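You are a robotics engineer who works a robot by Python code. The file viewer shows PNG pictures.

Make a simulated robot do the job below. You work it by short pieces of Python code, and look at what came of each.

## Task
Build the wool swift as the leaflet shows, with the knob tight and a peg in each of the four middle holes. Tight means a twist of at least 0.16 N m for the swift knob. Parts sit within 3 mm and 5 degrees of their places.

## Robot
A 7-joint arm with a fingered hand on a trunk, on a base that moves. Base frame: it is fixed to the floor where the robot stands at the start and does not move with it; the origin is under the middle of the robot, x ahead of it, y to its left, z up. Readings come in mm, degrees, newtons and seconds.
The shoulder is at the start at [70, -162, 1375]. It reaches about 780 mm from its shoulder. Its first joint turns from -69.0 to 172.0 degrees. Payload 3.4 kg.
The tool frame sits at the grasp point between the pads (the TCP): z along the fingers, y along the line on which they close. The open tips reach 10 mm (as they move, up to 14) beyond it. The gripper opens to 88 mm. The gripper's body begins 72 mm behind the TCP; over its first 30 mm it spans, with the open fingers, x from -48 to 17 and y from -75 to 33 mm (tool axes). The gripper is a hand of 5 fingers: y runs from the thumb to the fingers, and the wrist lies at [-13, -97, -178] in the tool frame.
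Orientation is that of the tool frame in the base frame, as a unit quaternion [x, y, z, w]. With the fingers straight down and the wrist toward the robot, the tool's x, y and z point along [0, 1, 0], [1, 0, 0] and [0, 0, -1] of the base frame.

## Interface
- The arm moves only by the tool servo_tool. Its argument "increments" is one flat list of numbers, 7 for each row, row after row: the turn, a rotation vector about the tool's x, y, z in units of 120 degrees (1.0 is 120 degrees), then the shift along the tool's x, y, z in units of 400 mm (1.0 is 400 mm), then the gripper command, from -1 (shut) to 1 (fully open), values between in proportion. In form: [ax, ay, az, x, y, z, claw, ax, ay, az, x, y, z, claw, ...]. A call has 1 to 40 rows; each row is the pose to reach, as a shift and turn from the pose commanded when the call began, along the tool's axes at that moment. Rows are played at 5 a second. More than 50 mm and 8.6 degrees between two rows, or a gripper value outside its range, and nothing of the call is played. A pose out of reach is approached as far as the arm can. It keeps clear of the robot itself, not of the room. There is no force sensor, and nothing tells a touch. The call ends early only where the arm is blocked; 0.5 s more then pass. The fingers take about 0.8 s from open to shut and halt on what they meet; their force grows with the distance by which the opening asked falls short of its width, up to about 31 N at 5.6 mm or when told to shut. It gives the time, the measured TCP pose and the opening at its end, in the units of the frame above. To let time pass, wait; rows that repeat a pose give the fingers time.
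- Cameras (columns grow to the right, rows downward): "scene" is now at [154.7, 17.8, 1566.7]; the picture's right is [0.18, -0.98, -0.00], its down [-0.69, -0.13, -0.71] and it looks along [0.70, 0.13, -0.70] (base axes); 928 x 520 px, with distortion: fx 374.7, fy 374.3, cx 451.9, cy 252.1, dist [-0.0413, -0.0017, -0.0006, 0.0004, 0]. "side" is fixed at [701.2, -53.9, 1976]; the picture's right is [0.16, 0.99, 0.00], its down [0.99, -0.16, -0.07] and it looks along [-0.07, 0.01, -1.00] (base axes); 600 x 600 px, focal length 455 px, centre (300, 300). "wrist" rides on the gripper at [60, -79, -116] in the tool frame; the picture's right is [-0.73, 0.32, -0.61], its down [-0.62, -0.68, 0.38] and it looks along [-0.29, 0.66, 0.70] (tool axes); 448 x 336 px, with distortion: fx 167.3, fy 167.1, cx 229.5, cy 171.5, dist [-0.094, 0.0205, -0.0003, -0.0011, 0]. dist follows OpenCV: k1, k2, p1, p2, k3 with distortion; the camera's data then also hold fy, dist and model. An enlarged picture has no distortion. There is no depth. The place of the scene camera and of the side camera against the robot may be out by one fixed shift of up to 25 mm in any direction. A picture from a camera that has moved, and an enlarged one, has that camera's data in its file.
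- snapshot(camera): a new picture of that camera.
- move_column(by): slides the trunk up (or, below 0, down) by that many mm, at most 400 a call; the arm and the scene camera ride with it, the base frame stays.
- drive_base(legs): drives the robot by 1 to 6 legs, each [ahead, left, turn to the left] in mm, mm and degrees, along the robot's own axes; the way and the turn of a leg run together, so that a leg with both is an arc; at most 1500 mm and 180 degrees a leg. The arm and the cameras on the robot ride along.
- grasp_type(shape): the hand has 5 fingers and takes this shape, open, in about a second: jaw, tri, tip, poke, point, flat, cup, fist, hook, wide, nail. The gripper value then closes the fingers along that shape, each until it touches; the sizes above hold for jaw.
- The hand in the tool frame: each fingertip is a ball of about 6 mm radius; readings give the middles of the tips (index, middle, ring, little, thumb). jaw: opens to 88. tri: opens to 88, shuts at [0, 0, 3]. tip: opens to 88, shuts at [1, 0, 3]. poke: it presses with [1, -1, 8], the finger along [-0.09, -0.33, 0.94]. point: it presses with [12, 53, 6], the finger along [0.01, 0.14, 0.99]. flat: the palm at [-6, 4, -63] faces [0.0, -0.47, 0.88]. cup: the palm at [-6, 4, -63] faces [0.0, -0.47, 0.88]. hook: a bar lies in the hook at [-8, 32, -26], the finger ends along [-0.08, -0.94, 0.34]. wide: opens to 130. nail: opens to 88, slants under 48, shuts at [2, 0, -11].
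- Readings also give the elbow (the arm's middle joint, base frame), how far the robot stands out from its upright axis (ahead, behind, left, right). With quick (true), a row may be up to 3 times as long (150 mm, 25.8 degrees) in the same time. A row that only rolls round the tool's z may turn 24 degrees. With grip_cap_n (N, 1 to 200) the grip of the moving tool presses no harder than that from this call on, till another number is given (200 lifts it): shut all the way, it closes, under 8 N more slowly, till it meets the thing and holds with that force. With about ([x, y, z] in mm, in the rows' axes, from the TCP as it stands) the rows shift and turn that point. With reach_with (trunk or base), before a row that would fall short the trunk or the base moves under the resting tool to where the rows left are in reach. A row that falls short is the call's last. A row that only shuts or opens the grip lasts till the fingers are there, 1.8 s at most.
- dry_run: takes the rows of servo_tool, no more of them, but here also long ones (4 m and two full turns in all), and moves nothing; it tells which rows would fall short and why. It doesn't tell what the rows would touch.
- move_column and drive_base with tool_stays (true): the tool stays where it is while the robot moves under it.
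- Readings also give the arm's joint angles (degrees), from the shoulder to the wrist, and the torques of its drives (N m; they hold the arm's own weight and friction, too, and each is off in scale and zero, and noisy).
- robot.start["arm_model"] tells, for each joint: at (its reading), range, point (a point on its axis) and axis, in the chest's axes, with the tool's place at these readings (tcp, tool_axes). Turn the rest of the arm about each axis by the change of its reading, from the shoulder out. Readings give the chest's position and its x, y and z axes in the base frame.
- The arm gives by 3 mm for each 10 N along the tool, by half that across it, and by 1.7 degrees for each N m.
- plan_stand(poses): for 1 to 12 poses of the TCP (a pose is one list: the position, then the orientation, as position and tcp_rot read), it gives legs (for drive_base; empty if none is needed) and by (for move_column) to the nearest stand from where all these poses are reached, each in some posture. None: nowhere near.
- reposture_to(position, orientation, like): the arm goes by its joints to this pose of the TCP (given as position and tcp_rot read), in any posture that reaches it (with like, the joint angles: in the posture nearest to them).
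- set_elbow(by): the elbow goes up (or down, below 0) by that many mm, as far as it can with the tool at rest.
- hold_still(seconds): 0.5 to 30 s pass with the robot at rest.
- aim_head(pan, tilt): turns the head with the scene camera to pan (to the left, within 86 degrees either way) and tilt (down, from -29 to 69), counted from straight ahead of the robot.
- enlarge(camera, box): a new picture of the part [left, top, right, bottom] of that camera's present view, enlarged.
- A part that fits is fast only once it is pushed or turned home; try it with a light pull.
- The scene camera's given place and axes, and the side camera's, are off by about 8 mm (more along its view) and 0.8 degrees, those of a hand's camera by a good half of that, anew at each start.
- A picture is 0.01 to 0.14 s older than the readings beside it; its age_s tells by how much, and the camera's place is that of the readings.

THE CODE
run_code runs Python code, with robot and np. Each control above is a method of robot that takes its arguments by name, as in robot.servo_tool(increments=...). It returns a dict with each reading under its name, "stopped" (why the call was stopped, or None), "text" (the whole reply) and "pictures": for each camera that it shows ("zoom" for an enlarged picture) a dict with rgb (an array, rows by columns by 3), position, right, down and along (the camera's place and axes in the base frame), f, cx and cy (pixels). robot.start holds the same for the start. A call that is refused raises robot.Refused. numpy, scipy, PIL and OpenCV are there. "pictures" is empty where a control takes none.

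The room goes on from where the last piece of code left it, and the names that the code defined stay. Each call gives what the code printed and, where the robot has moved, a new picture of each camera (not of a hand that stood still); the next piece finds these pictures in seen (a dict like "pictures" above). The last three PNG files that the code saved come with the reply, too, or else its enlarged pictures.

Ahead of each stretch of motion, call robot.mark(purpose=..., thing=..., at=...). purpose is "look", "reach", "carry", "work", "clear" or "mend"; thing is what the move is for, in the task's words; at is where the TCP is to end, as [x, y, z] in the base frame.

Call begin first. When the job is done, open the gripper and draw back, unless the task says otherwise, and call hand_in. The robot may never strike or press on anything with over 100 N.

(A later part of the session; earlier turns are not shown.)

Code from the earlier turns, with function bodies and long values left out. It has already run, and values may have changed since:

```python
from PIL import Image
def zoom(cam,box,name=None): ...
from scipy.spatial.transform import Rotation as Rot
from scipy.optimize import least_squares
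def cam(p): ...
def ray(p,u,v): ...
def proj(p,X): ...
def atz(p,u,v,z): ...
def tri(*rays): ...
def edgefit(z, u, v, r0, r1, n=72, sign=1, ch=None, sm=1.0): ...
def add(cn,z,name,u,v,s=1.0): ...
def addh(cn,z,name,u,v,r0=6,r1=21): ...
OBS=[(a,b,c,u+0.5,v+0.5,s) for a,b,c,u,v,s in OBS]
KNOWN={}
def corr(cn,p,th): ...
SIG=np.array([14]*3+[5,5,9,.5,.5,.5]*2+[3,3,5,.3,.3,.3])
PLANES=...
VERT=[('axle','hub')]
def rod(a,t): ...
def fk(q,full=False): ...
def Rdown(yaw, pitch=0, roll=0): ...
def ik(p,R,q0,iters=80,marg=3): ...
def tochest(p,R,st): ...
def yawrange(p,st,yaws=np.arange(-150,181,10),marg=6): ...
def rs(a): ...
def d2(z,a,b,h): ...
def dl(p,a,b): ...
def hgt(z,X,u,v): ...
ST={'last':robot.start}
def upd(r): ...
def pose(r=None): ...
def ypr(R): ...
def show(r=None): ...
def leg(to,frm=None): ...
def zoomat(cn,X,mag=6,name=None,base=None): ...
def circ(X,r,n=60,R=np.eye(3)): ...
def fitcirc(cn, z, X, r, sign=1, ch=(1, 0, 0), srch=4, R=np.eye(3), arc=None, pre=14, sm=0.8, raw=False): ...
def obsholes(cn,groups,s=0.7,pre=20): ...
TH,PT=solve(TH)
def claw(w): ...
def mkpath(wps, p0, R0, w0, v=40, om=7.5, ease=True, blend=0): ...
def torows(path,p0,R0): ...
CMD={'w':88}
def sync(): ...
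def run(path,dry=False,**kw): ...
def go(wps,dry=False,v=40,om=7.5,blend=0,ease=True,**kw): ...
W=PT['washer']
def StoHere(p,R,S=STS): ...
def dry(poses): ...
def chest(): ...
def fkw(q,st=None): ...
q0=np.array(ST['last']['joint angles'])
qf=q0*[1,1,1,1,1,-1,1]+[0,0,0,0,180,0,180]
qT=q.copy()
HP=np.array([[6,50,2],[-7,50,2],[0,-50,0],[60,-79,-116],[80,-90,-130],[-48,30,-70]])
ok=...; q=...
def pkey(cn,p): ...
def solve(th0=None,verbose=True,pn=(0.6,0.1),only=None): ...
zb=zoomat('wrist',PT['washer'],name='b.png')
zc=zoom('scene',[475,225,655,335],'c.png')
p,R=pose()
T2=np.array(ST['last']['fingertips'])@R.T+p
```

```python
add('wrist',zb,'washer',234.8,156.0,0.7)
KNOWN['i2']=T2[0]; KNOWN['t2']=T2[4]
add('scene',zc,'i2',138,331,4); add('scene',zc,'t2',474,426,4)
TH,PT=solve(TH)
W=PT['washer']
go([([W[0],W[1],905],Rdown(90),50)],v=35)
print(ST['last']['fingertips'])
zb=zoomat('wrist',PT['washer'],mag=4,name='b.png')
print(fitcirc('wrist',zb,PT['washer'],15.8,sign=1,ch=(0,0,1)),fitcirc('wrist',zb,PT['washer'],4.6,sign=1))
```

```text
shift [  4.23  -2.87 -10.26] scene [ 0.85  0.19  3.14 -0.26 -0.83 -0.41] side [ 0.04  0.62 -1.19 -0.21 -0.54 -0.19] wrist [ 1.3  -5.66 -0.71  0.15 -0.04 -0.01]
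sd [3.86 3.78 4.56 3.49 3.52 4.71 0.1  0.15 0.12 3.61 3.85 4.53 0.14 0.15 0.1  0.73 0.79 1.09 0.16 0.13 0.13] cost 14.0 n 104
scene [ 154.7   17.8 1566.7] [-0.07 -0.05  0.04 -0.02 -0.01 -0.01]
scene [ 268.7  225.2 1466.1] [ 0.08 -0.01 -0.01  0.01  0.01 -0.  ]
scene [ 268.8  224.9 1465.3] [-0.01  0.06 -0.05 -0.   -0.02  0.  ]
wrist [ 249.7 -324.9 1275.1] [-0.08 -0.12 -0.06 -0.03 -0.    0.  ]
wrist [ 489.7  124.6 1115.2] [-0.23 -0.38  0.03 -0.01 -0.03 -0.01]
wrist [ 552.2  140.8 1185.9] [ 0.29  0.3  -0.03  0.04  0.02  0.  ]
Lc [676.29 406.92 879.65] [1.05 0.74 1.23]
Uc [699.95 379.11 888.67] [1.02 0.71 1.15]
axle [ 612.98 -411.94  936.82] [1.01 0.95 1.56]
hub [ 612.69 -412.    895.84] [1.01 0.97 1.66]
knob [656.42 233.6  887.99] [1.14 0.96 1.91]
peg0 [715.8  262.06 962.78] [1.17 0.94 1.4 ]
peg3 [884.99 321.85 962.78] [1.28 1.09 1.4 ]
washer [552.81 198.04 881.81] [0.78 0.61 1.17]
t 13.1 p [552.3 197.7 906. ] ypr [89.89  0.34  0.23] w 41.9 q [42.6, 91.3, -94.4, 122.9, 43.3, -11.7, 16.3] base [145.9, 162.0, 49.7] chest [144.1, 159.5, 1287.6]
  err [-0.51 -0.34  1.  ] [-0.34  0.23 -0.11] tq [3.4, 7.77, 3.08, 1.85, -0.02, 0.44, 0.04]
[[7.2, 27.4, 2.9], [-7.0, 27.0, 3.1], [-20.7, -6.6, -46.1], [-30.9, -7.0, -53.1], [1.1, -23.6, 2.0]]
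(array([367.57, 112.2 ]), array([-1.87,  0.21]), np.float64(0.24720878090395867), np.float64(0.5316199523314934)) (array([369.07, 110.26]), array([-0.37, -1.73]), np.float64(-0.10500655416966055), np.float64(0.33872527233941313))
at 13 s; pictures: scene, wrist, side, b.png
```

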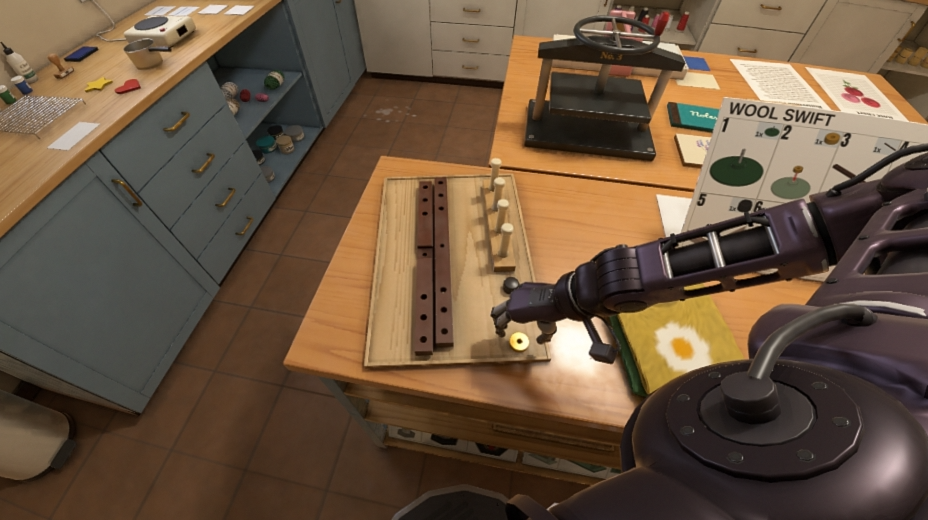

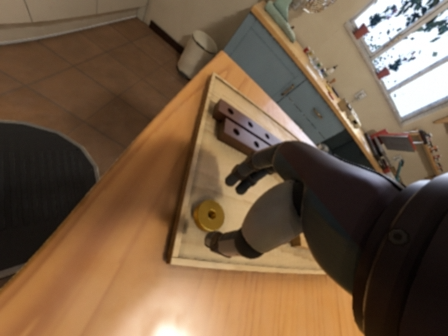

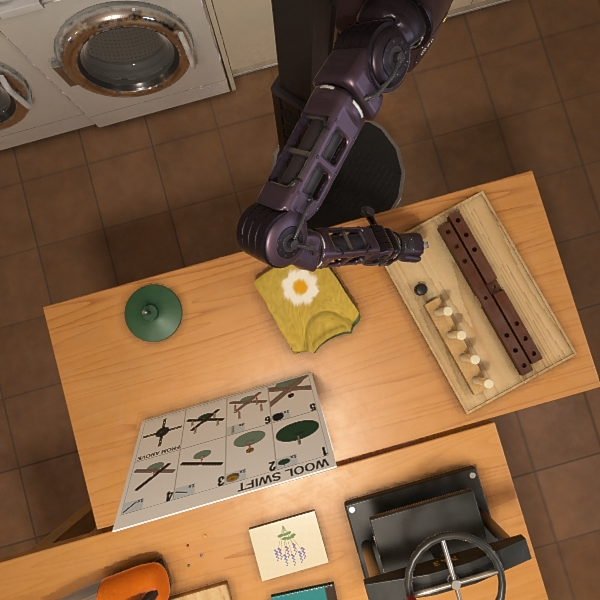

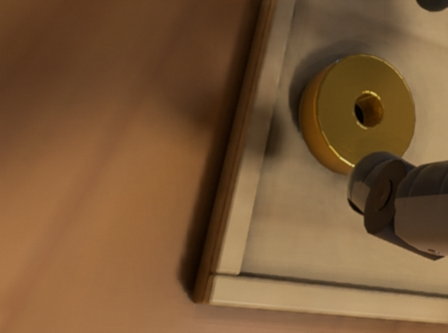

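```python
add('wrist',zb,'washer',368.5,111.0,0.8)
obsholes('wrist',[['L0','L1','U0','U1']],pre=14)
TH,PT=solve(TH)
W=PT['washer']
def fresh(*cs):
    global seen
    seen=dict(seen)
    for c in cs: seen[c]=robot.snapshot(camera=c)['pictures'][c]
go([([W[0],W[1],W[2]+14],Rdown(90),56),([W[0],W[1],W[2]+0.2],Rdown(90),56)],v=9,ease=False)
print(ST['last']['fingertips'])
fresh('wrist','scene')
zb=zoomat('wrist',W,mag=4,name='b.png'); za=zoomat('scene',W,name='a.png')
```

```text
wrist L0 [ 1.87 -5.1 ] -0.5 0.17
wrist L1 [ 2.4  -4.25] -0.5 0.16
wrist U0 [ 1.9  -4.75] -0.5 0.19
wrist U1 [ 2.46 -3.84] -0.5 0.15
shift [  4.21  -3.24 -10.  ] scene [ 0.73  0.28  3.13 -0.26 -0.86 -0.41] side [-0.02  0.57 -0.97 -0.2  -0.51 -0.21] wrist [ 1.44 -5.49 -0.72  0.18 -0.08  0.01]
sd [3.86 3.75 4.54 3.49 3.51 4.7  0.1  0.15 0.12 3.61 3.84 4.52 0.14 0.14 0.09 0.68 0.75 0.99 0.15 0.12 0.12] cost 15.2 n 109
scene [ 154.7   17.8 1566.7] [-0.05 -0.05  0.02 -0.02 -0.01 -0.01]
scene [ 268.7  225.2 1466.1] [ 0.05 -0.01  0.01  0.01  0.   -0.  ]
scene [ 268.8  224.9 1465.3] [ 0.    0.06 -0.05 -0.   -0.02 -0.  ]
wrist [ 249.7 -324.9 1275.1] [-0.08 -0.14 -0.05 -0.04  0.    0.  ]
wrist [ 489.7  124.6 1115.2] [-0.36 -0.33  0.23  0.02 -0.02  0.  ]
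wrist [ 492.1  120.1 1023.3] [ 0.12  0.11  0.11  0.    0.02 -0.  ]
wrist [ 492.2  120.1 1023.3] [ 0.14 -0.11 -0.52 -0.05 -0.04 -0.02]
wrist [ 552.2  140.8 1185.9] [0.16 0.3  0.13 0.06 0.02 0.02]
Lc [675.99 407.02 880.06] [0.9  0.7  1.05]
Uc [699.65 379.2  889.07] [0.86 0.68 0.98]
axle [ 612.88 -411.77  936.87] [1.   0.89 1.53]
hub [ 612.59 -411.82  895.89] [1.   0.9  1.62]
knob [656.17 233.7  888.32] [1.04 0.94 1.82]
peg0 [715.53 262.13 963.12] [1.06 0.92 1.28]
peg3 [884.7  321.96 963.11] [1.17 1.06 1.28]
washer [552.59 198.14 882.09] [0.64 0.57 1.01]
t 14.3 p [551.7 197.7 882.5] ypr [89.89  0.34  0.23] w 54.6 q [40.6, 88.2, -95.5, 119.3, 31.1, -9.7, 27.4] base [145.9, 162.0, 49.7] chest [144.1, 159.5, 1287.6]
  err [-0.89 -0.44  0.21] [-0.34  0.23 -0.11] tq [3.53, 6.93, 2.73, 1.48, 0.03, 0.58, 0.0]
[[7.2, 32.8, 4.2], [-6.9, 34.7, 2.7], [-21.5, -6.4, -45.9], [-30.6, -6.6, -51.8], [-0.3, -34.5, 1.8]]
at 14 s; pictures: scene, wrist, side, b.png, a.png
```

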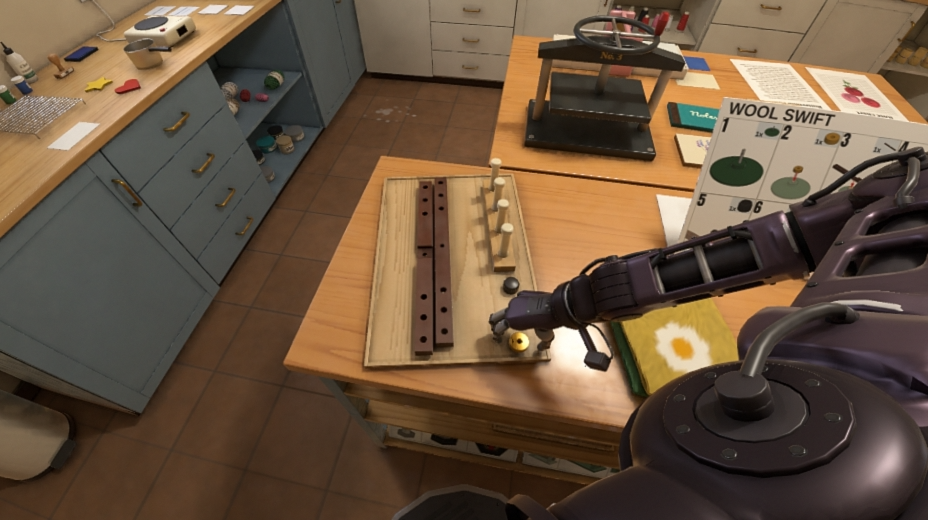

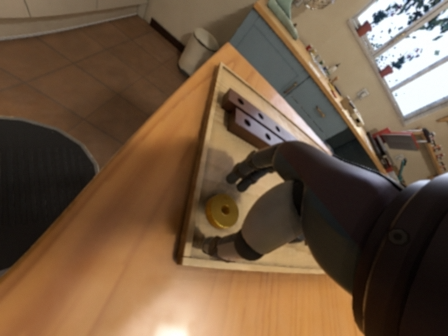

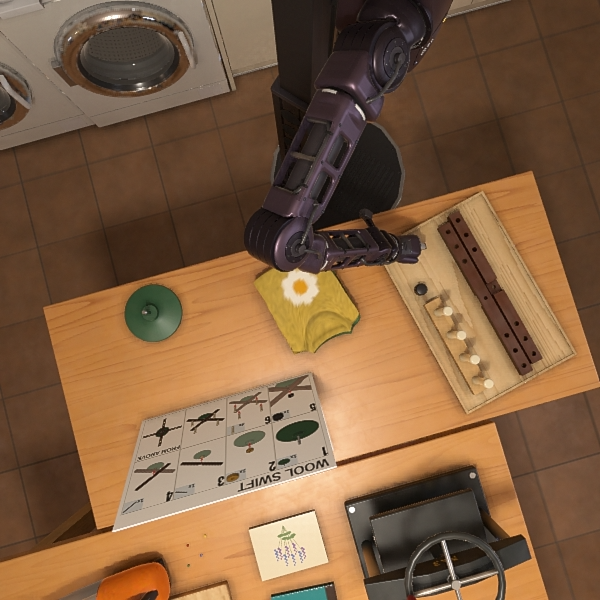

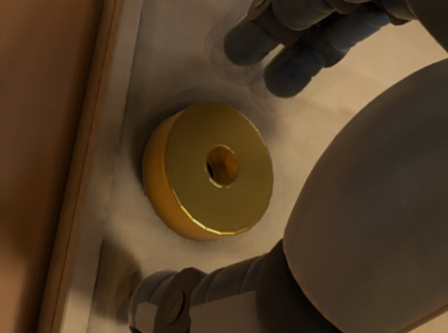

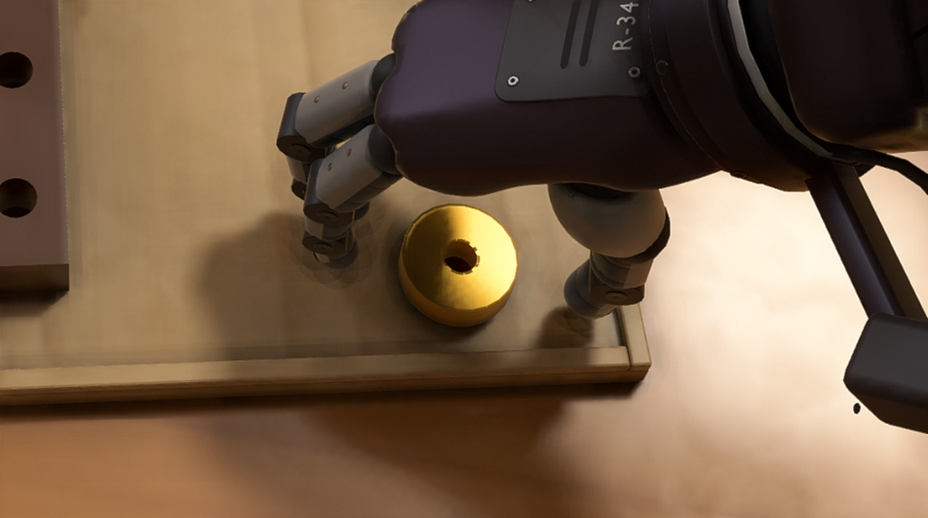

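```python
from PIL import ImageDraw
def overlay(cn,z,curves,name,sc=2,raw=False):
    im=Image.fromarray(z['rgb']).resize((z['rgb'].shape[1]*sc,z['rgb'].shape[0]*sc),Image.BICUBIC); d=ImageDraw.Draw(im); c=z if raw else corr(cn,z,TH)
    cols=['red','cyan','lime','magenta','white','orange']
    for i,C in enumerate(curves):
        uv=proj(c,C)*sc
        if len(uv)==1: d.ellipse([uv[0,0]-2,uv[0,1]-2,uv[0,0]+2,uv[0,1]+2],fill=cols[i%6])
        else:
            for u,v in uv: d.ellipse([u-.7,v-.7,u+.7,v+.7],fill=cols[i%6])
    im.save(name)
def ball(cn,z,X,r=6):
    d=X-corr(cn,z,TH)['position']; d/=np.linalg.norm(d); a=np.cross(d,[0,0,1]); a/=np.linalg.norm(a); return circ(X,r,40,np.stack([a,np.cross(d,a),d],1))
p,R=pose(); T3=np.array(ST['last']['fingertips'])@R.T+p
overlay('wrist',zb,[circ(W,16),circ(W-[0,0,10],16),circ(W-[0,0,12],16),circ(W,4.5)]+[ball('wrist',zb,T3[i]) for i in (0,1,4)],'b.png')
overlay('scene',za,[circ(W,16),circ(W-[0,0,10],16),circ(W-[0,0,12],16),circ(W,4.5)]+[ball('scene',za,T3[i]) for i in (0,1,4)],'a.png',sc=1)
print(fitcirc('wrist',zb,PT['washer'],15.8,sign=1,ch=(0,0,1),pre=5),fitcirc('wrist',zb,PT['washer'],4.6,sign=1,pre=5))
```

```text
(array([223.37, 164.76]), array([-1.75,  2.84]), np.float64(-0.9770974972720815), np.float64(0.7823500254448768)) (array([222.7 , 166.23]), array([-2.42,  4.31]), np.float64(0.2520345201609049), np.float64(0.3920130947704819))
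at 14 s; pictures: b.png, a.png
```

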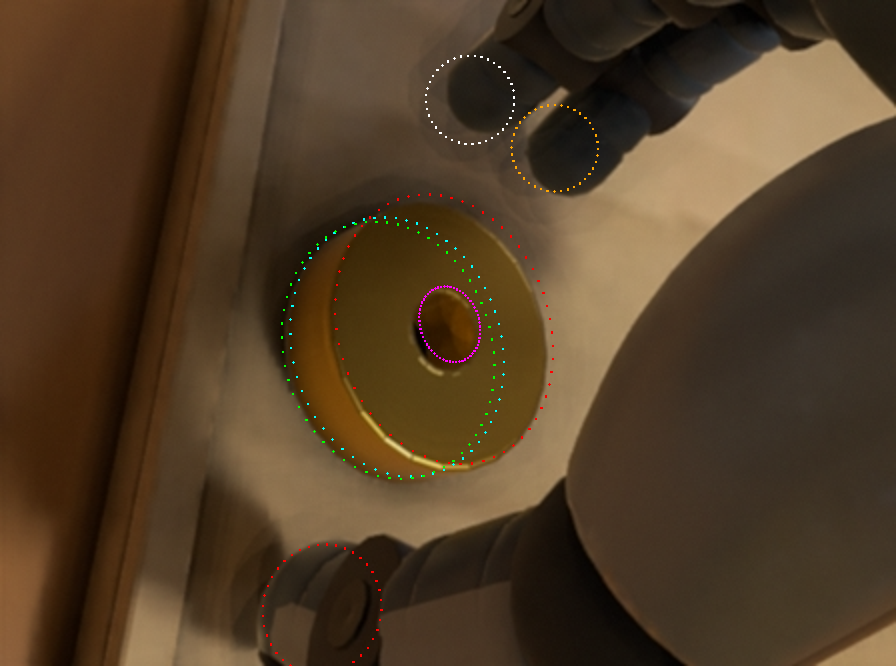

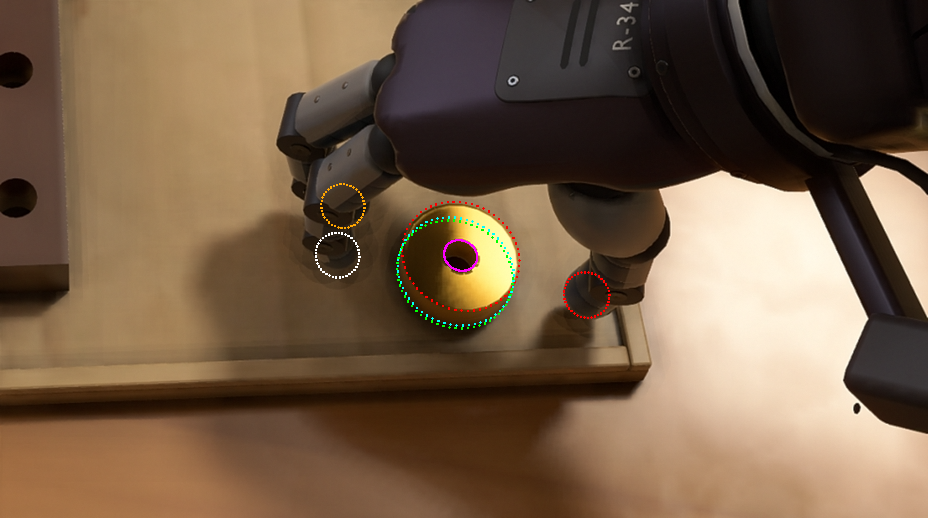

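```python
add('wrist',zb,'washer',223.0,165.8,1.0)
TH,PT=solve(TH,verbose=False); W=PT['washer']; print(W)
Pg=np.array([W[0]+0.6,W[1]+0.3,CMD['p'][2]-1.2])
run([(Pg,Rdown(90),40),(Pg,Rdown(90),0),(Pg,Rdown(90),0),(Pg,Rdown(90),0)],grip_cap_n=15)
print(ST['last']['fingertips'])
fresh('wrist','scene')
zb=zoomat('wrist',W,mag=4,name='b.png'); za=zoomat('scene',W,name='a.png')
```

```text
[552.76 198.07 881.75]
t 16.8 p [552.4 199.2 884.2] ypr [89.89 -0.   -0.11] w 19.9 q [41.0, 88.3, -95.6, 119.3, 32.5, -9.5, 26.0] base [145.9, 162.0, 49.7] chest [143.6, 159.6, 1287.6]
  err [-0.96  0.83  3.11] [-0.   -0.11 -0.11] tq [1.68, 7.37, 1.38, 0.54, -0.07, -0.31, -0.05]
[[7.2, 11.4, 1.7], [-6.3, 14.6, 3.0], [-20.8, -5.3, -52.2], [-30.2, -5.9, -57.0], [0.1, -15.2, 2.4]]
at 17 s; pictures: scene, wrist, side, b.png, a.png
```

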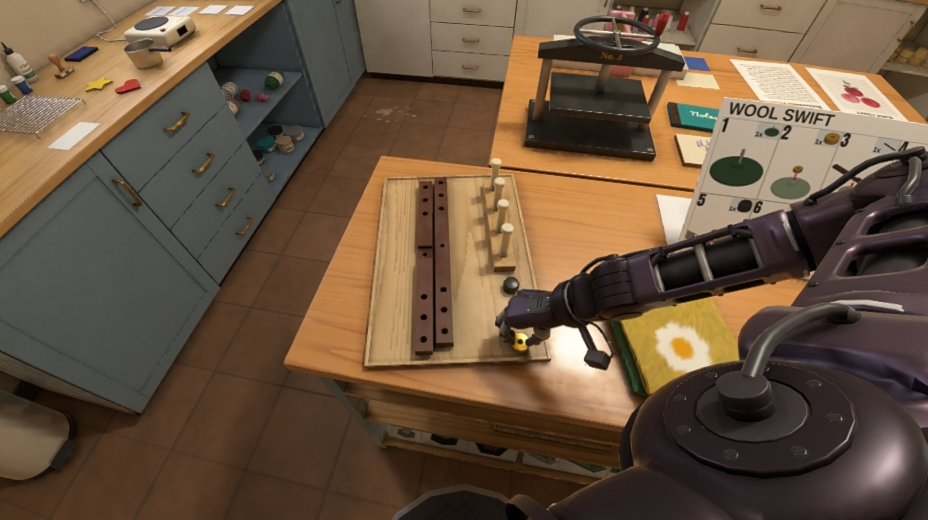

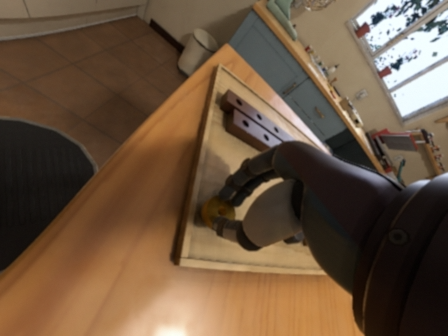

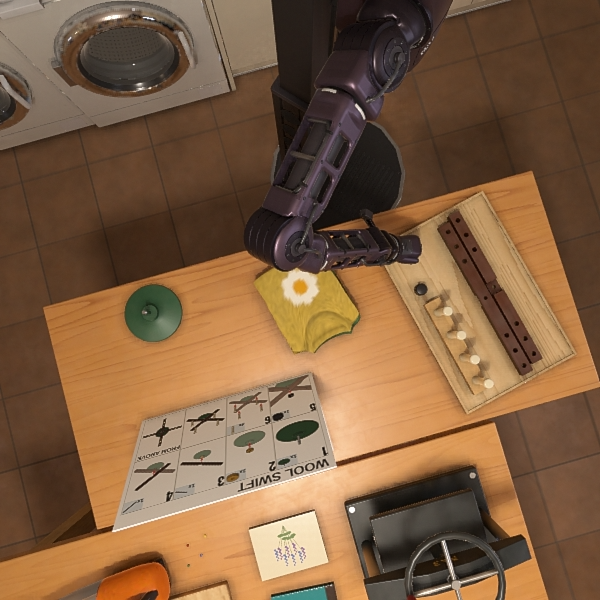

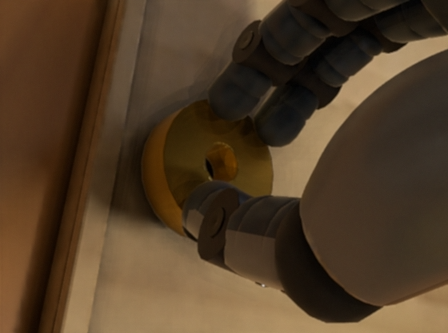

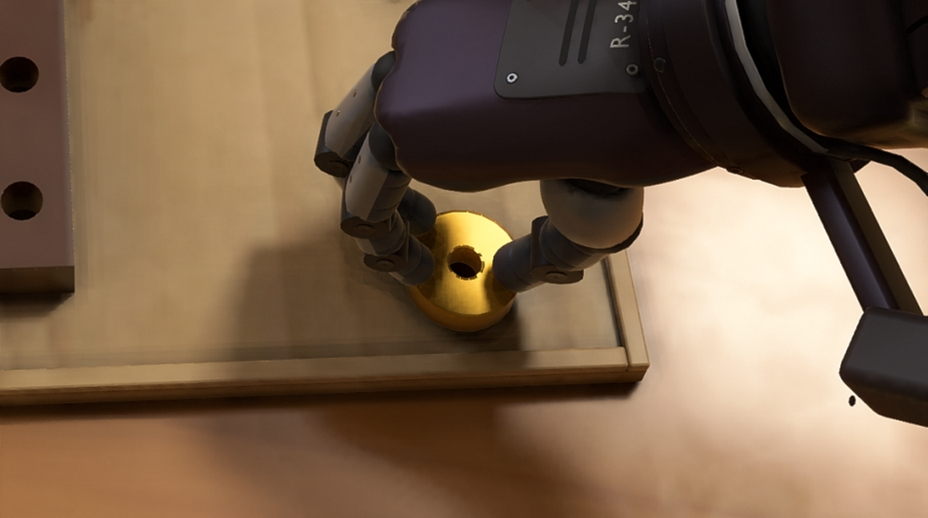

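```python
p,R=pose(); T4=np.array(ST['last']['fingertips'])@R.T+p
print(T4[[0,1,4]])
Wn,res=tri(ray(corr('wrist',zb,TH),220.5,163),ray(corr('scene',za,TH),466.5,262.5)); print(Wn,res)
zb6=zoom('wrist',[190,180,265,240])
overlay('wrist',zb6,[circ(W,15.5),circ(W-[0,0,10],15.5),circ(W,4.5)]+[ball('wrist',zb6,T4[i]) for i in (0,1,4)],'b.png')
overlay('scene',za,[circ(W,15.5),circ(W-[0,0,10],15.5),circ(W,4.5)]+[ball('scene',za,T4[i]) for i in (0,1,4)],'a.png',sc=3)
Image.open('a.png').crop((900,450,1900,1100)).save('a.png')
for nm,a,b in [('i',(231,100),(416,268)),('m',(277,125),(415,211)),('t',(210,210),(516,268))]:
    print(nm,tri(ray(corr('wrist',zb,TH),*a),ray(corr('scene',za,TH),*b)))
```

```text
[[545.23 210.61 882.49]
 [558.74 213.79 881.21]
 [552.27 184.   881.8 ]]
[551.28 196.45 882.67] [np.float64(0.08363131785185442), np.float64(0.08363131785176826)]
i (array([544.58, 209.56, 886.46]), [np.float64(0.6725396925495127), np.float64(0.672539692549398)])
m (array([560.65, 213.32, 885.49]), [np.float64(0.26612470873381033), np.float64(0.2661247087338069)])
t (array([551.62, 183.34, 886.57]), [np.float64(0.25361267794442893), np.float64(0.2536126779444417)])
at 17 s; pictures: b.png, a.png
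```

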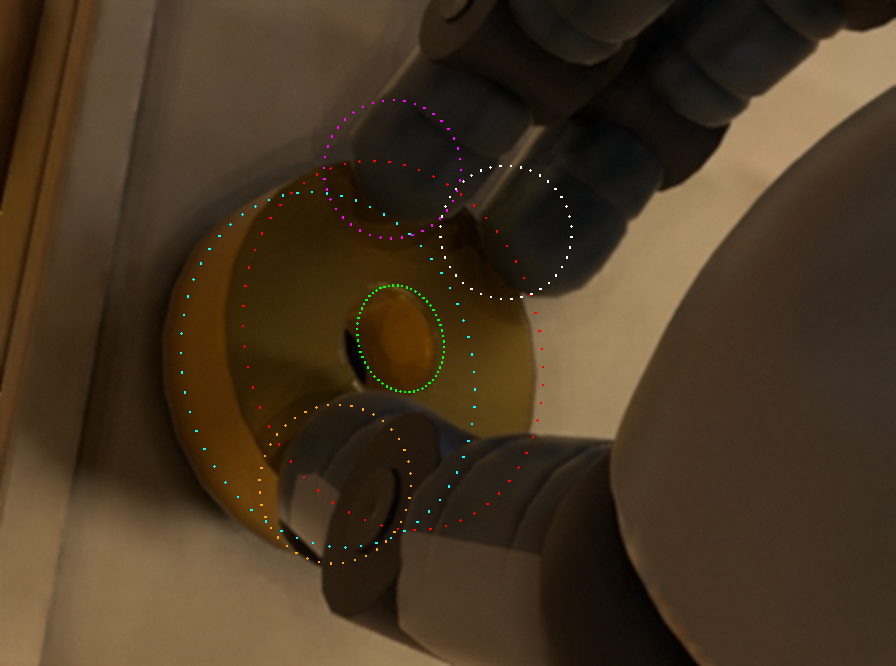

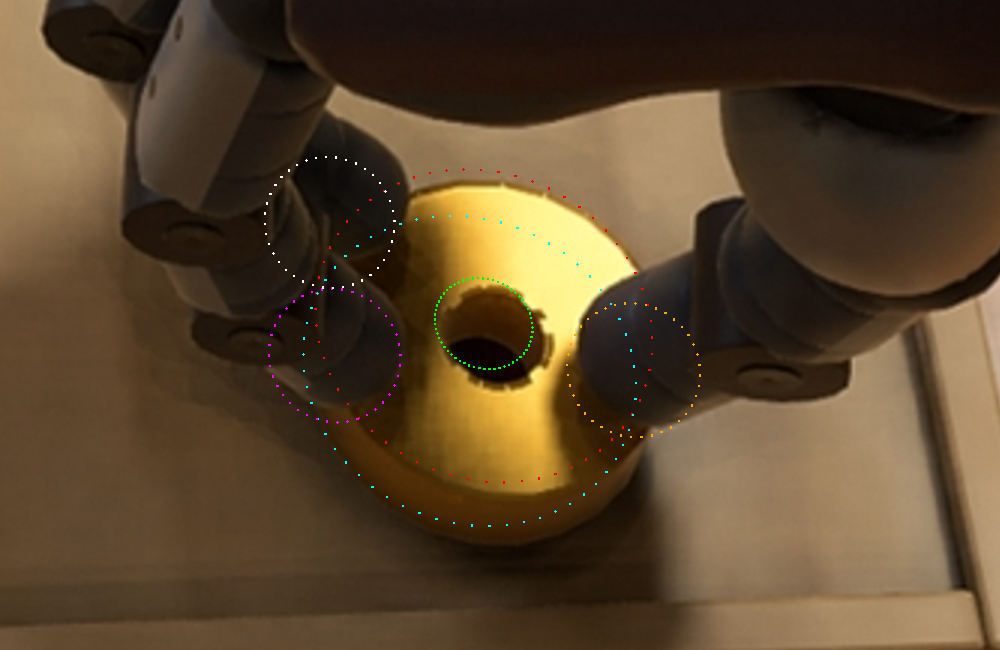

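```python
OBS=[(a,b,c,u,v,s*(4 if c in KNOWN else 1)) for a,b,c,u,v,s in OBS]
for nm,k,a,b in [('i4',0,(231,100),(416,268)),('m4',1,(277,125),(415,211)),('t4',4,(210,210),(516,268))]:
    KNOWN[nm]=T4[k]; add('wrist',zb,nm,*a,3); add('scene',za,nm,*b,3)
add('wrist',zb,'washer2',220.5,163,1); add('scene',za,'washer2',466.5,262.5,1)
TH,PT=solve(TH,only=['Lc','Uc','washer','washer2','knob','axle','hub','peg0'])
W=PT['washer2'].copy(); W[2]=PT['washer'][2]
robot.mark(purpose='mend',thing='washer',at=[float(a) for a in W])
P1=np.array([W[0]+0.7,W[1],CMD['p'][2]+3]); P2=np.array([W[0]+0.7,W[1],W[2]-1.0])
run([(P1,Rdown(90),30),(P1,Rdown(90),52),(P1,Rdown(90),52),((P1+P2)/2,Rdown(90),52),(P2,Rdown(90),52)])
print(ST['last']['fingertips'])
fresh('wrist','scene')
zb=zoomat('wrist',W,mag=4,name='b.png'); za=zoomat('scene',W,name='a.png')
```

```text
shift [  3.15  -2.14 -12.89] scene [ 1.16 -0.15  3.64 -0.27 -0.8  -0.39] side [-0.23 -0.48 -0.67 -0.28 -0.55 -0.13] wrist [-0.65 -4.87  1.44  0.11 -0.09  0.01]
sd [4.07 4.   4.65 3.52 3.59 4.78 0.1  0.18 0.13 3.65 3.95 4.61 0.16 0.16 0.14 0.54 0.73 1.39 0.16 0.12 0.13] cost 19.9 n 118
scene [ 154.7   17.8 1566.7] [-0.09 -0.08 -0.05 -0.02 -0.01 -0.01]
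scene [ 268.2  225.  1465.4] [-0.03  0.1  -0.03 -0.01 -0.03  0.01]
scene [ 268.7  225.2 1466.1] [ 0.09 -0.02  0.03  0.    0.02 -0.  ]
scene [ 268.8  224.9 1465.3] [ 0.04 -0.    0.02  0.01  0.   -0.  ]
wrist [ 249.7 -324.9 1275.1] [-0.13 -0.13 -0.05 -0.04  0.    0.01]
wrist [ 489.7  124.6 1115.2] [-0.31 -0.37  0.21  0.01 -0.02  0.01]
wrist [ 492.   118.9 1000.5] [-0.04  0.55  0.29  0.04  0.02 -0.  ]
wrist [ 492.1  120.1 1023.3] [ 0.16 -0.    0.07 -0.01  0.01 -0.  ]
wrist [ 492.2  120.1 1023.3] [ 0.23 -0.16 -0.59 -0.06 -0.03 -0.01]
wrist [ 492.9  120.1 1002.2] [ 0.01 -0.    0.01 -0.    0.   -0.  ]
wrist [ 552.2  140.8 1185.9] [0.15 0.17 0.12 0.05 0.03 0.  ]
Lc [675.93 407.04 876.67] [0.93 0.84 1.33]
Uc [699.56 379.21 885.7 ] [0.89 0.83 1.27]
axle [ 611.69 -411.37  934.51] [1.64 1.   2.07]
hub [ 611.41 -411.44  893.58] [1.63 1.01 2.18]
knob [655.87 233.73 885.14] [1.07 1.05 2.03]
peg0 [715.17 262.13 959.99] [1.11 1.05 1.56]
washer [552.37 198.24 878.71] [0.69 0.68 1.31]
washer2 [551.32 197.16 878.46] [0.94 0.5  1.68]
t 18.8 p [551.9 195.6 879.2] ypr [89.89  0.23 -0.  ] w 52.0 q [39.3, 87.7, -95.2, 118.7, 27.0, -9.1, 31.1] base [145.9, 162.0, 49.7] chest [144.2, 159.6, 1287.6]
  err [-0.12 -1.56  1.49] [-0.23  0.   -0.11] tq [2.59, 7.75, 2.83, 1.68, -0.09, 0.45, 0.06]
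[[7.4, 32.1, 3.2], [-6.9, 31.5, 3.2], [-20.4, -6.0, -45.9], [-31.6, -7.4, -52.0], [0.8, -32.9, 1.8]]
at 19 s; pictures: scene, wrist, side, b.png, a.png
```

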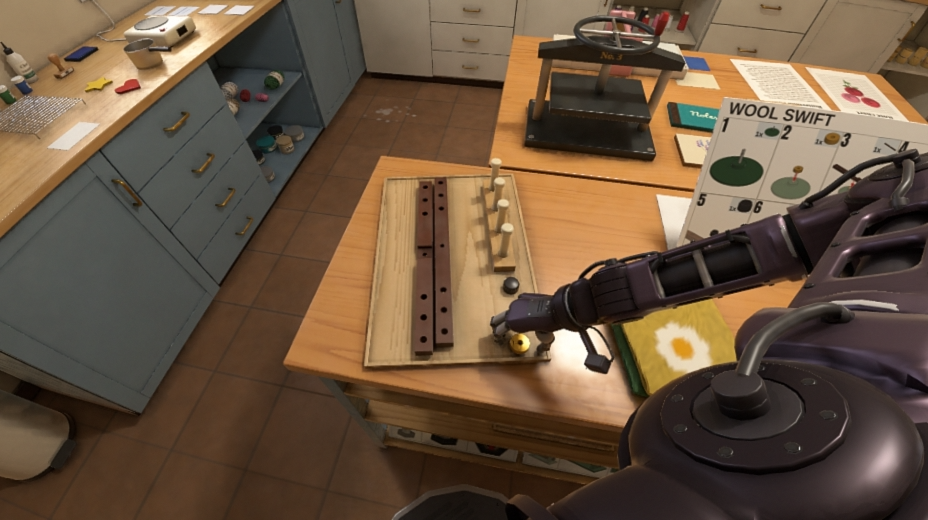

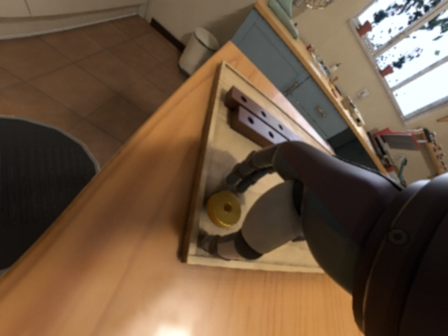

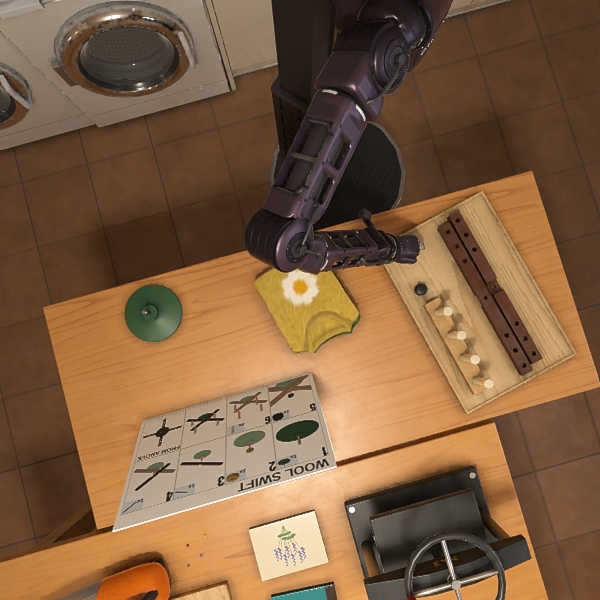

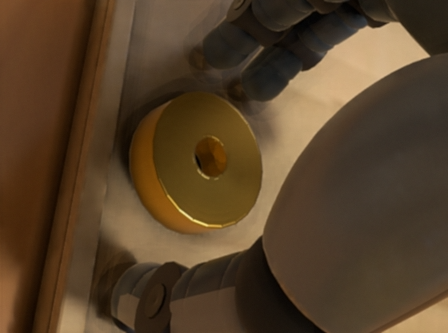

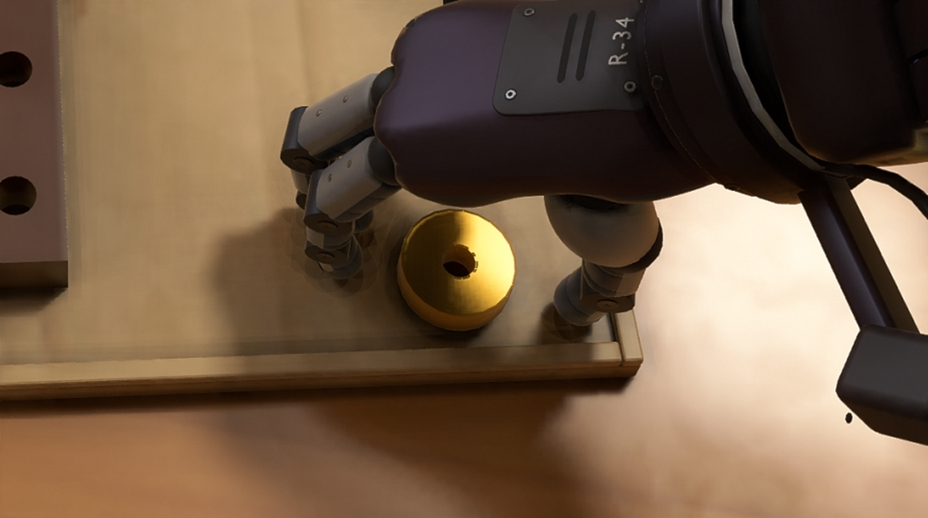

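```python
cw,cs=corr('wrist',zb,TH),corr('scene',za,TH)
print('washer',tri(ray(cw,211.5,158),ray(cs,460.5,261.5)))
p,R=pose(); T5=np.array(ST['last']['fingertips'])@R.T+p; print(T5[[0,1,4]])
zb6=zoom('wrist',[200,160,275,216]); zb7=zoom('wrist',[175,215,250,271])
overlay('wrist',zb6,[ball('wrist',zb6,T5[i]) for i in (0,1)]+[np.array([[*T5[i][:2],z] for z in (866,868,870)]) for i in (0,1)],'b.png')
overlay('wrist',zb7,[ball('wrist',zb7,T5[4]),np.array([[*T5[4][:2],z] for z in (866,868,870)])],'c.png')
overlay('scene',za,[ball('scene',za,T5[i]) for i in (0,1,4)],'a.png',sc=3)
Image.open('a.png').crop((800,500,2000,1100)).save('a.png')
def pnp(z,obs):
    c=corr('wrist',z,TH)
    f=lambda d:np.concatenate([proj(c,PT[n]-d)[0]-uv for n,uv in obs])
    s=least_squares(f,np.zeros(3)); return s.x,np.abs(s.fun).max()
n0=len(OBS); obsholes('wrist',[['L0','L1','U0','U1']],pre=14)
```

```text
washer (array([549.34, 196.55, 878.77]), [np.float64(0.7881833547700662), np.float64(0.7881833547699697)])
[[544.56 227.7  875.87]
 [558.86 227.07 875.87]
 [551.03 162.69 877.53]]
wrist L0 [-4.55 -6.83] -0.5 0.18
wrist L1 [-4.37 -5.99] -0.5 0.16
wrist U0 [-5.05 -6.93] -0.5 0.15
wrist U1 [-4.7  -5.94] -0.6 0.17
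at 19 s; pictures: b.png, c.png, a.png
```

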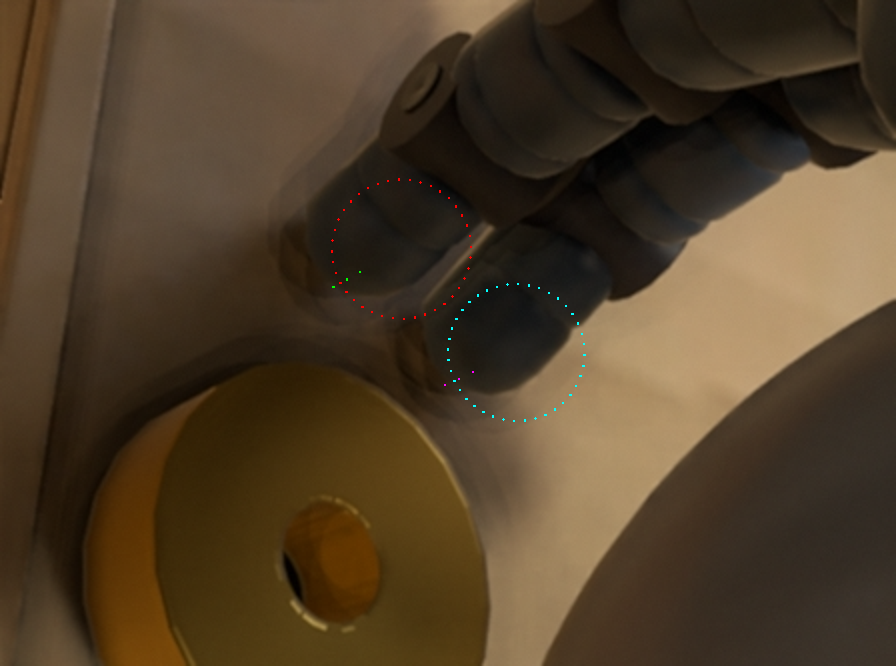

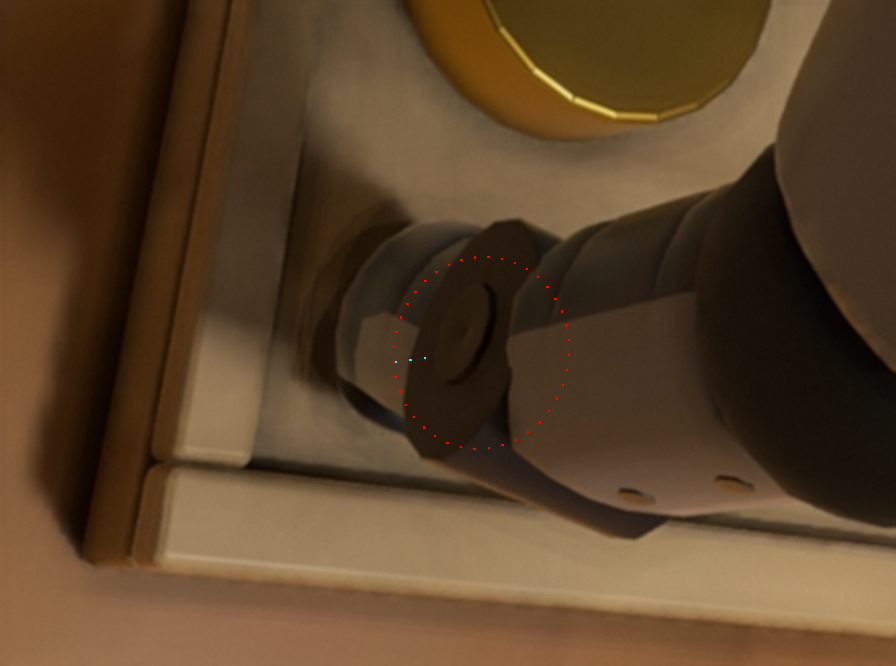

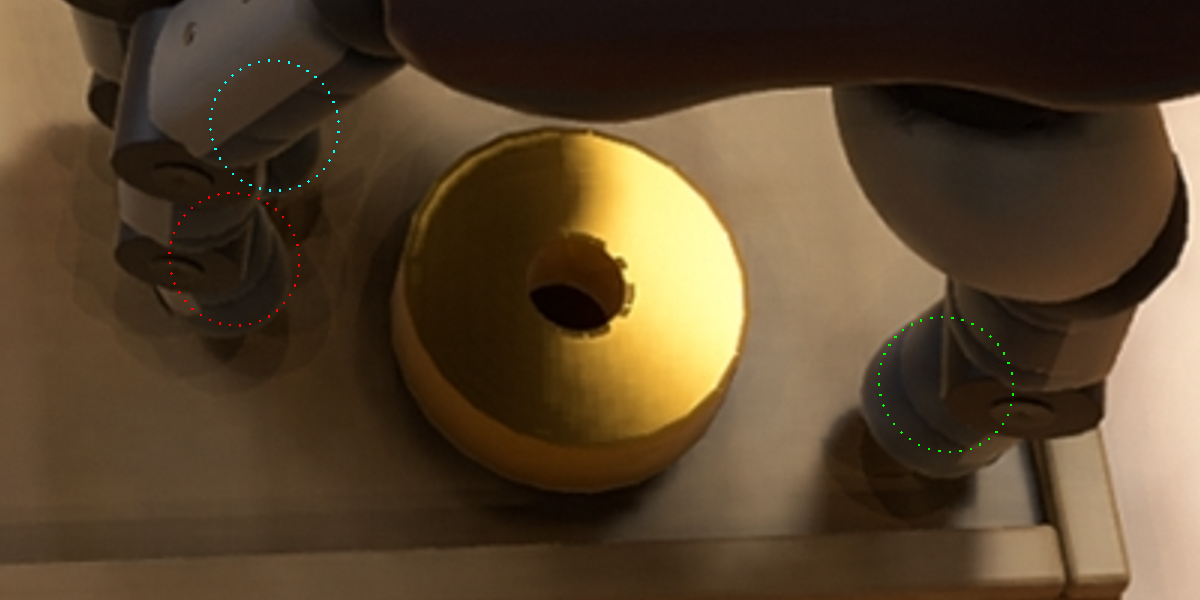

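```python
c6,c7=corr('wrist',zb6,TH),corr('wrist',zb7,TH)
print('i',tri(ray(c6,186,116),ray(cs,342.7,256)),T5[0])
print('t',tri(ray(c7,217.5,162.5),ray(cs,580.7,299)),T5[4])
print('washer',tri(ray(c6,165,282),ray(cs,460.5,261.5)))
OBS=[(a,b,c,u,v,s*(3 if c in ('i4','m4','t4') else 1)) for a,b,c,u,v,s in OBS]
KNOWN['i5']=p+R@[7.1,31.8,3.2]; KNOWN['m5']=p+R@[-6.9,31.8,3.2]; KNOWN['t5']=p+R@[0.2,-32.3,2.0]
add('wrist',zb6,'i5',186,116,4); add('wrist',zb6,'m5',245,164,4); add('wrist',zb7,'t5',217.5,162.5,6); add('scene',za,'i5',342.7,256,3); add('scene',za,'t5',580.7,299,3)
add('wrist',zb6,'washer3',165,282,1.5); add('scene',za,'washer3',460.5,261.5,1)
TH,PT=solve(TH,only=['Lc','Uc','washer','washer2','washer3','knob','axle','hub','peg0'])
```

```text
i (array([542.77, 228.05, 875.15]), [np.float64(0.9941474493457573), np.float64(0.994147449345568)]) [544.56 227.7  875.87]
t (array([548.78, 162.87, 876.63]), [np.float64(1.228913651782487), np.float64(1.228913651782363)]) [551.03 162.69 877.53]
washer (array([549.17, 196.56, 878.71]), [np.float64(0.9687320498862431), np.float64(0.968732049886139)])
shift [  4.14  -2.2  -12.19] scene [ 1.04 -0.87  3.1  -0.27 -0.73 -0.31] side [-0.78  0.39 -1.98 -0.24 -0.57 -0.02] wrist [ 1.53 -3.49  0.94  0.14 -0.08  0.17]
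sd [4.05 3.97 4.61 3.51 3.6  4.75 0.1  0.17 0.12 3.65 3.93 4.6  0.16 0.15 0.13 0.53 0.68 1.2  0.15 0.12 0.12] cost 23.9 n 129
scene [ 154.7   17.8 1566.7] [-0.19 -0.13  0.02 -0.02 -0.   -0.01]
scene [ 268.2  225.  1465.4] [-0.    0.1  -0.01  0.01 -0.03  0.  ]
scene [ 268.7  225.2 1466.1] [ 0.22 -0.07  0.01  0.01  0.04 -0.01]
scene [ 268.8  224.9 1465.3] [-0.    0.01 -0.    0.   -0.    0.  ]
scene [ 268.9  225.  1465.3] [-0.02  0.09 -0.05 -0.01 -0.03  0.  ]
wrist [ 249.7 -324.9 1275.1] [-0.03  0.11 -0.06  0.01 -0.03  0.  ]
wrist [ 489.7  124.6 1115.2] [-0.54 -0.52  0.3   0.03 -0.04  0.01]
wrist [490.  118.2 995. ] [ 0.87 -0.27  0.01 -0.07  0.06 -0.  ]
wrist [ 492.   118.9 1000.5] [-0.3   0.62  0.19  0.05  0.01 -0.  ]
wrist [ 492.1  120.1 1023.3] [-0.1   0.   -0.04  0.   -0.01  0.  ]
wrist [ 492.2  120.1 1023.3] [-0.14 -0.17 -0.56 -0.03 -0.06 -0.02]
wrist [ 492.9  120.1 1002.2] [-0.29  0.   -0.14  0.01 -0.02  0.01]
wrist [ 552.2  140.8 1185.9] [0.29 0.48 0.07 0.05 0.04 0.03]
Lc [677.81 405.96 878.27] [0.84 0.81 1.15]
Uc [701.41 378.08 887.26] [0.81 0.8  1.08]
axle [ 612.09 -412.8   935.56] [1.63 0.98 1.97]
hub [ 611.81 -412.86  894.63] [1.62 0.99 2.08]
knob [657.45 232.7  886.62] [1.02 1.03 1.92]
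peg0 [716.88 261.02 961.45] [1.05 1.03 1.41]
washer [553.82 197.39 880.39] [0.62 0.65 1.15]
washer2 [553.05 196.6  879.46] [1.23 1.03 2.24]
washer3 [552.06 196.31 878.54] [0.78 0.6  1.41]
at 19 s; pictures: none, as the robot has not moved
```

```python
robot.mark(purpose='reach',thing='washer',at=[552,197,877])
Pg=CMD['p']+[0,0,-0.8]
run([(Pg,Rdown(90),42),(Pg,Rdown(90),0),(Pg,Rdown(90),0)],grip_cap_n=12)
print(ST['last']['fingertips'])
fresh('wrist','scene')
zb=zoom('wrist',[180,172,270,240],'b.png'); za=zoomat('scene',W,name='a.png')
```

```text
t 20.4 p [552.  195.5 879.2] ypr [89.89  0.34 -0.  ] w 27.4 q [39.3, 87.7, -95.2, 118.7, 27.0, -9.1, 31.0] base [145.9, 162.0, 49.7] chest [144.1, 159.5, 1287.6]
  err [-0.02 -1.66  2.29] [-0.34  0.   -0.11] tq [3.33, 8.04, 2.64, 1.71, 0.06, 0.44, -0.01]
[[7.8, 20.5, 2.8], [-7.2, 20.2, 3.8], [-20.7, -6.0, -53.0], [-29.8, -6.4, -58.5], [-0.1, -16.2, 1.4]]
at 20 s; pictures: scene, wrist, side, b.png, a.png
```

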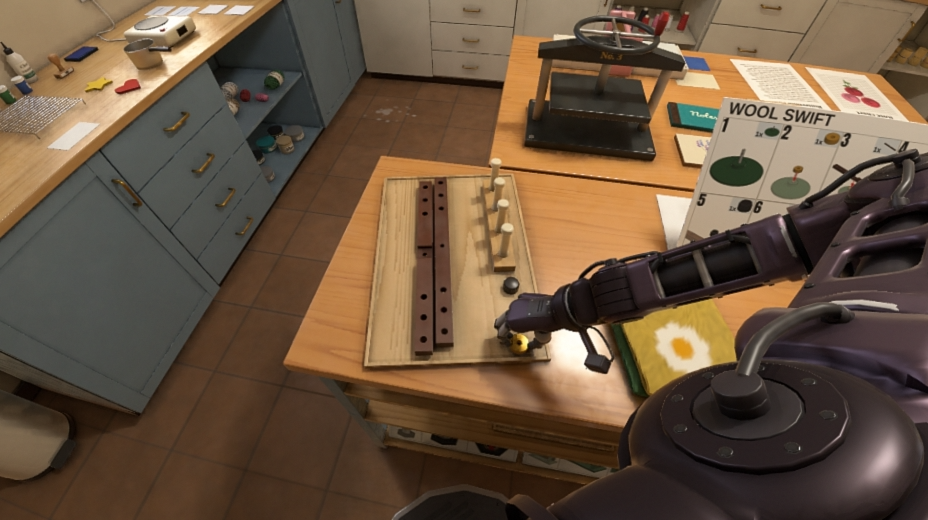

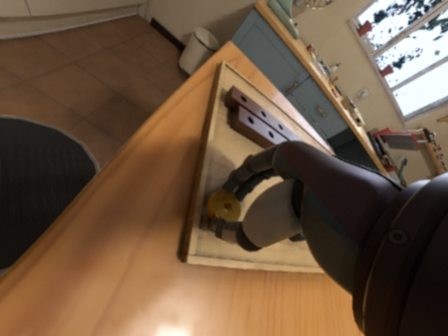

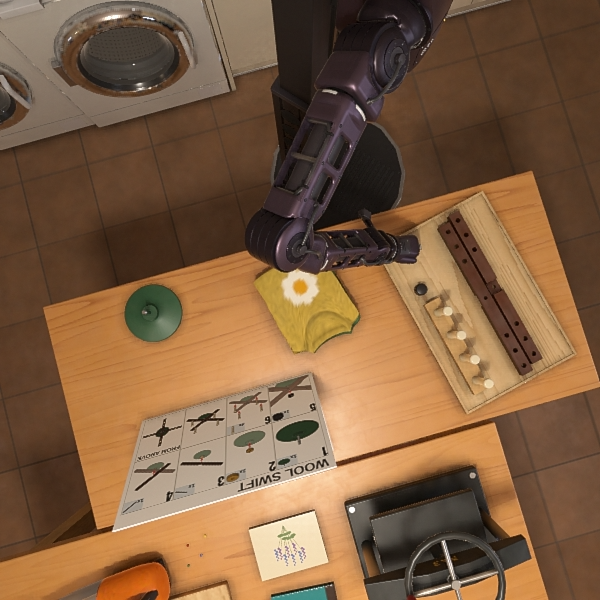

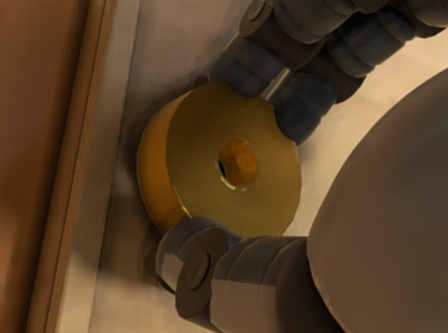

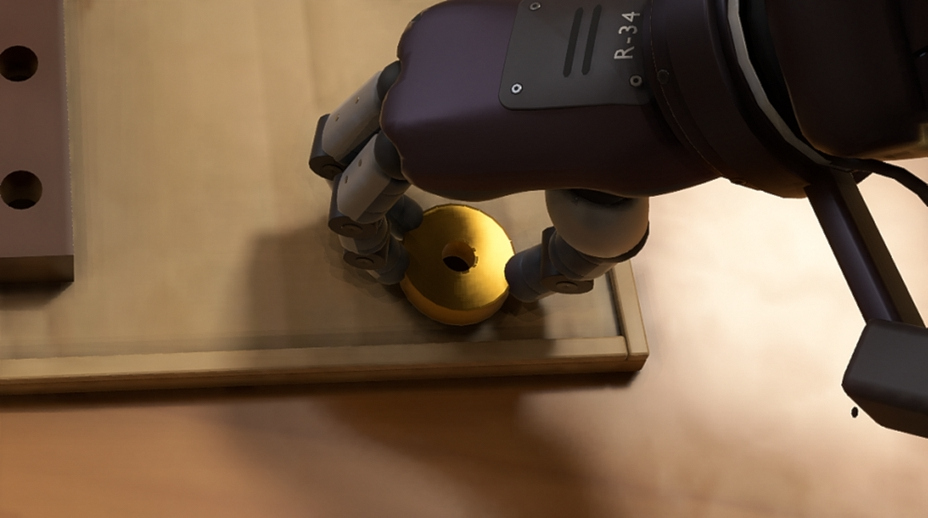

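```python
robot.mark(purpose='carry',thing='washer',at=[612,-413,906])
zb0=zb
P0_=CMD['p'].copy()
run([(P0_+[0,0,5],Rdown(90),0),(P0_+[0,0,12],Rdown(90),0),(P0_+[0,0,20],Rdown(90),0)])
print(ST['last']['fingertips'])
fresh('wrist','scene')
zb=zoom('wrist',[180,172,270,240],'b.png'); za=zoomat('scene',W+[0,0,15],name='a.png')
```

```text
t 21.4 p [550.7 194.9 897. ] ypr [89.89  0.34 -0.11] w 27.0 q [41.2, 90.3, -94.8, 122.1, 35.8, -11.0, 23.1] base [145.9, 162.0, 49.7] chest [144.1, 159.5, 1287.6]
  err [-1.32 -2.26  0.09] [-0.34 -0.11 -0.11] tq [3.27, 7.69, 3.06, 1.82, 0.06, 0.62, 0.0]
[[7.8, 20.5, 2.8], [-7.2, 20.2, 3.8], [-20.9, -5.2, -54.7], [-30.8, -4.7, -59.0], [-0.1, -16.2, 1.4]]
at 21 s; pictures: scene, wrist, side, b.png, a.png
```

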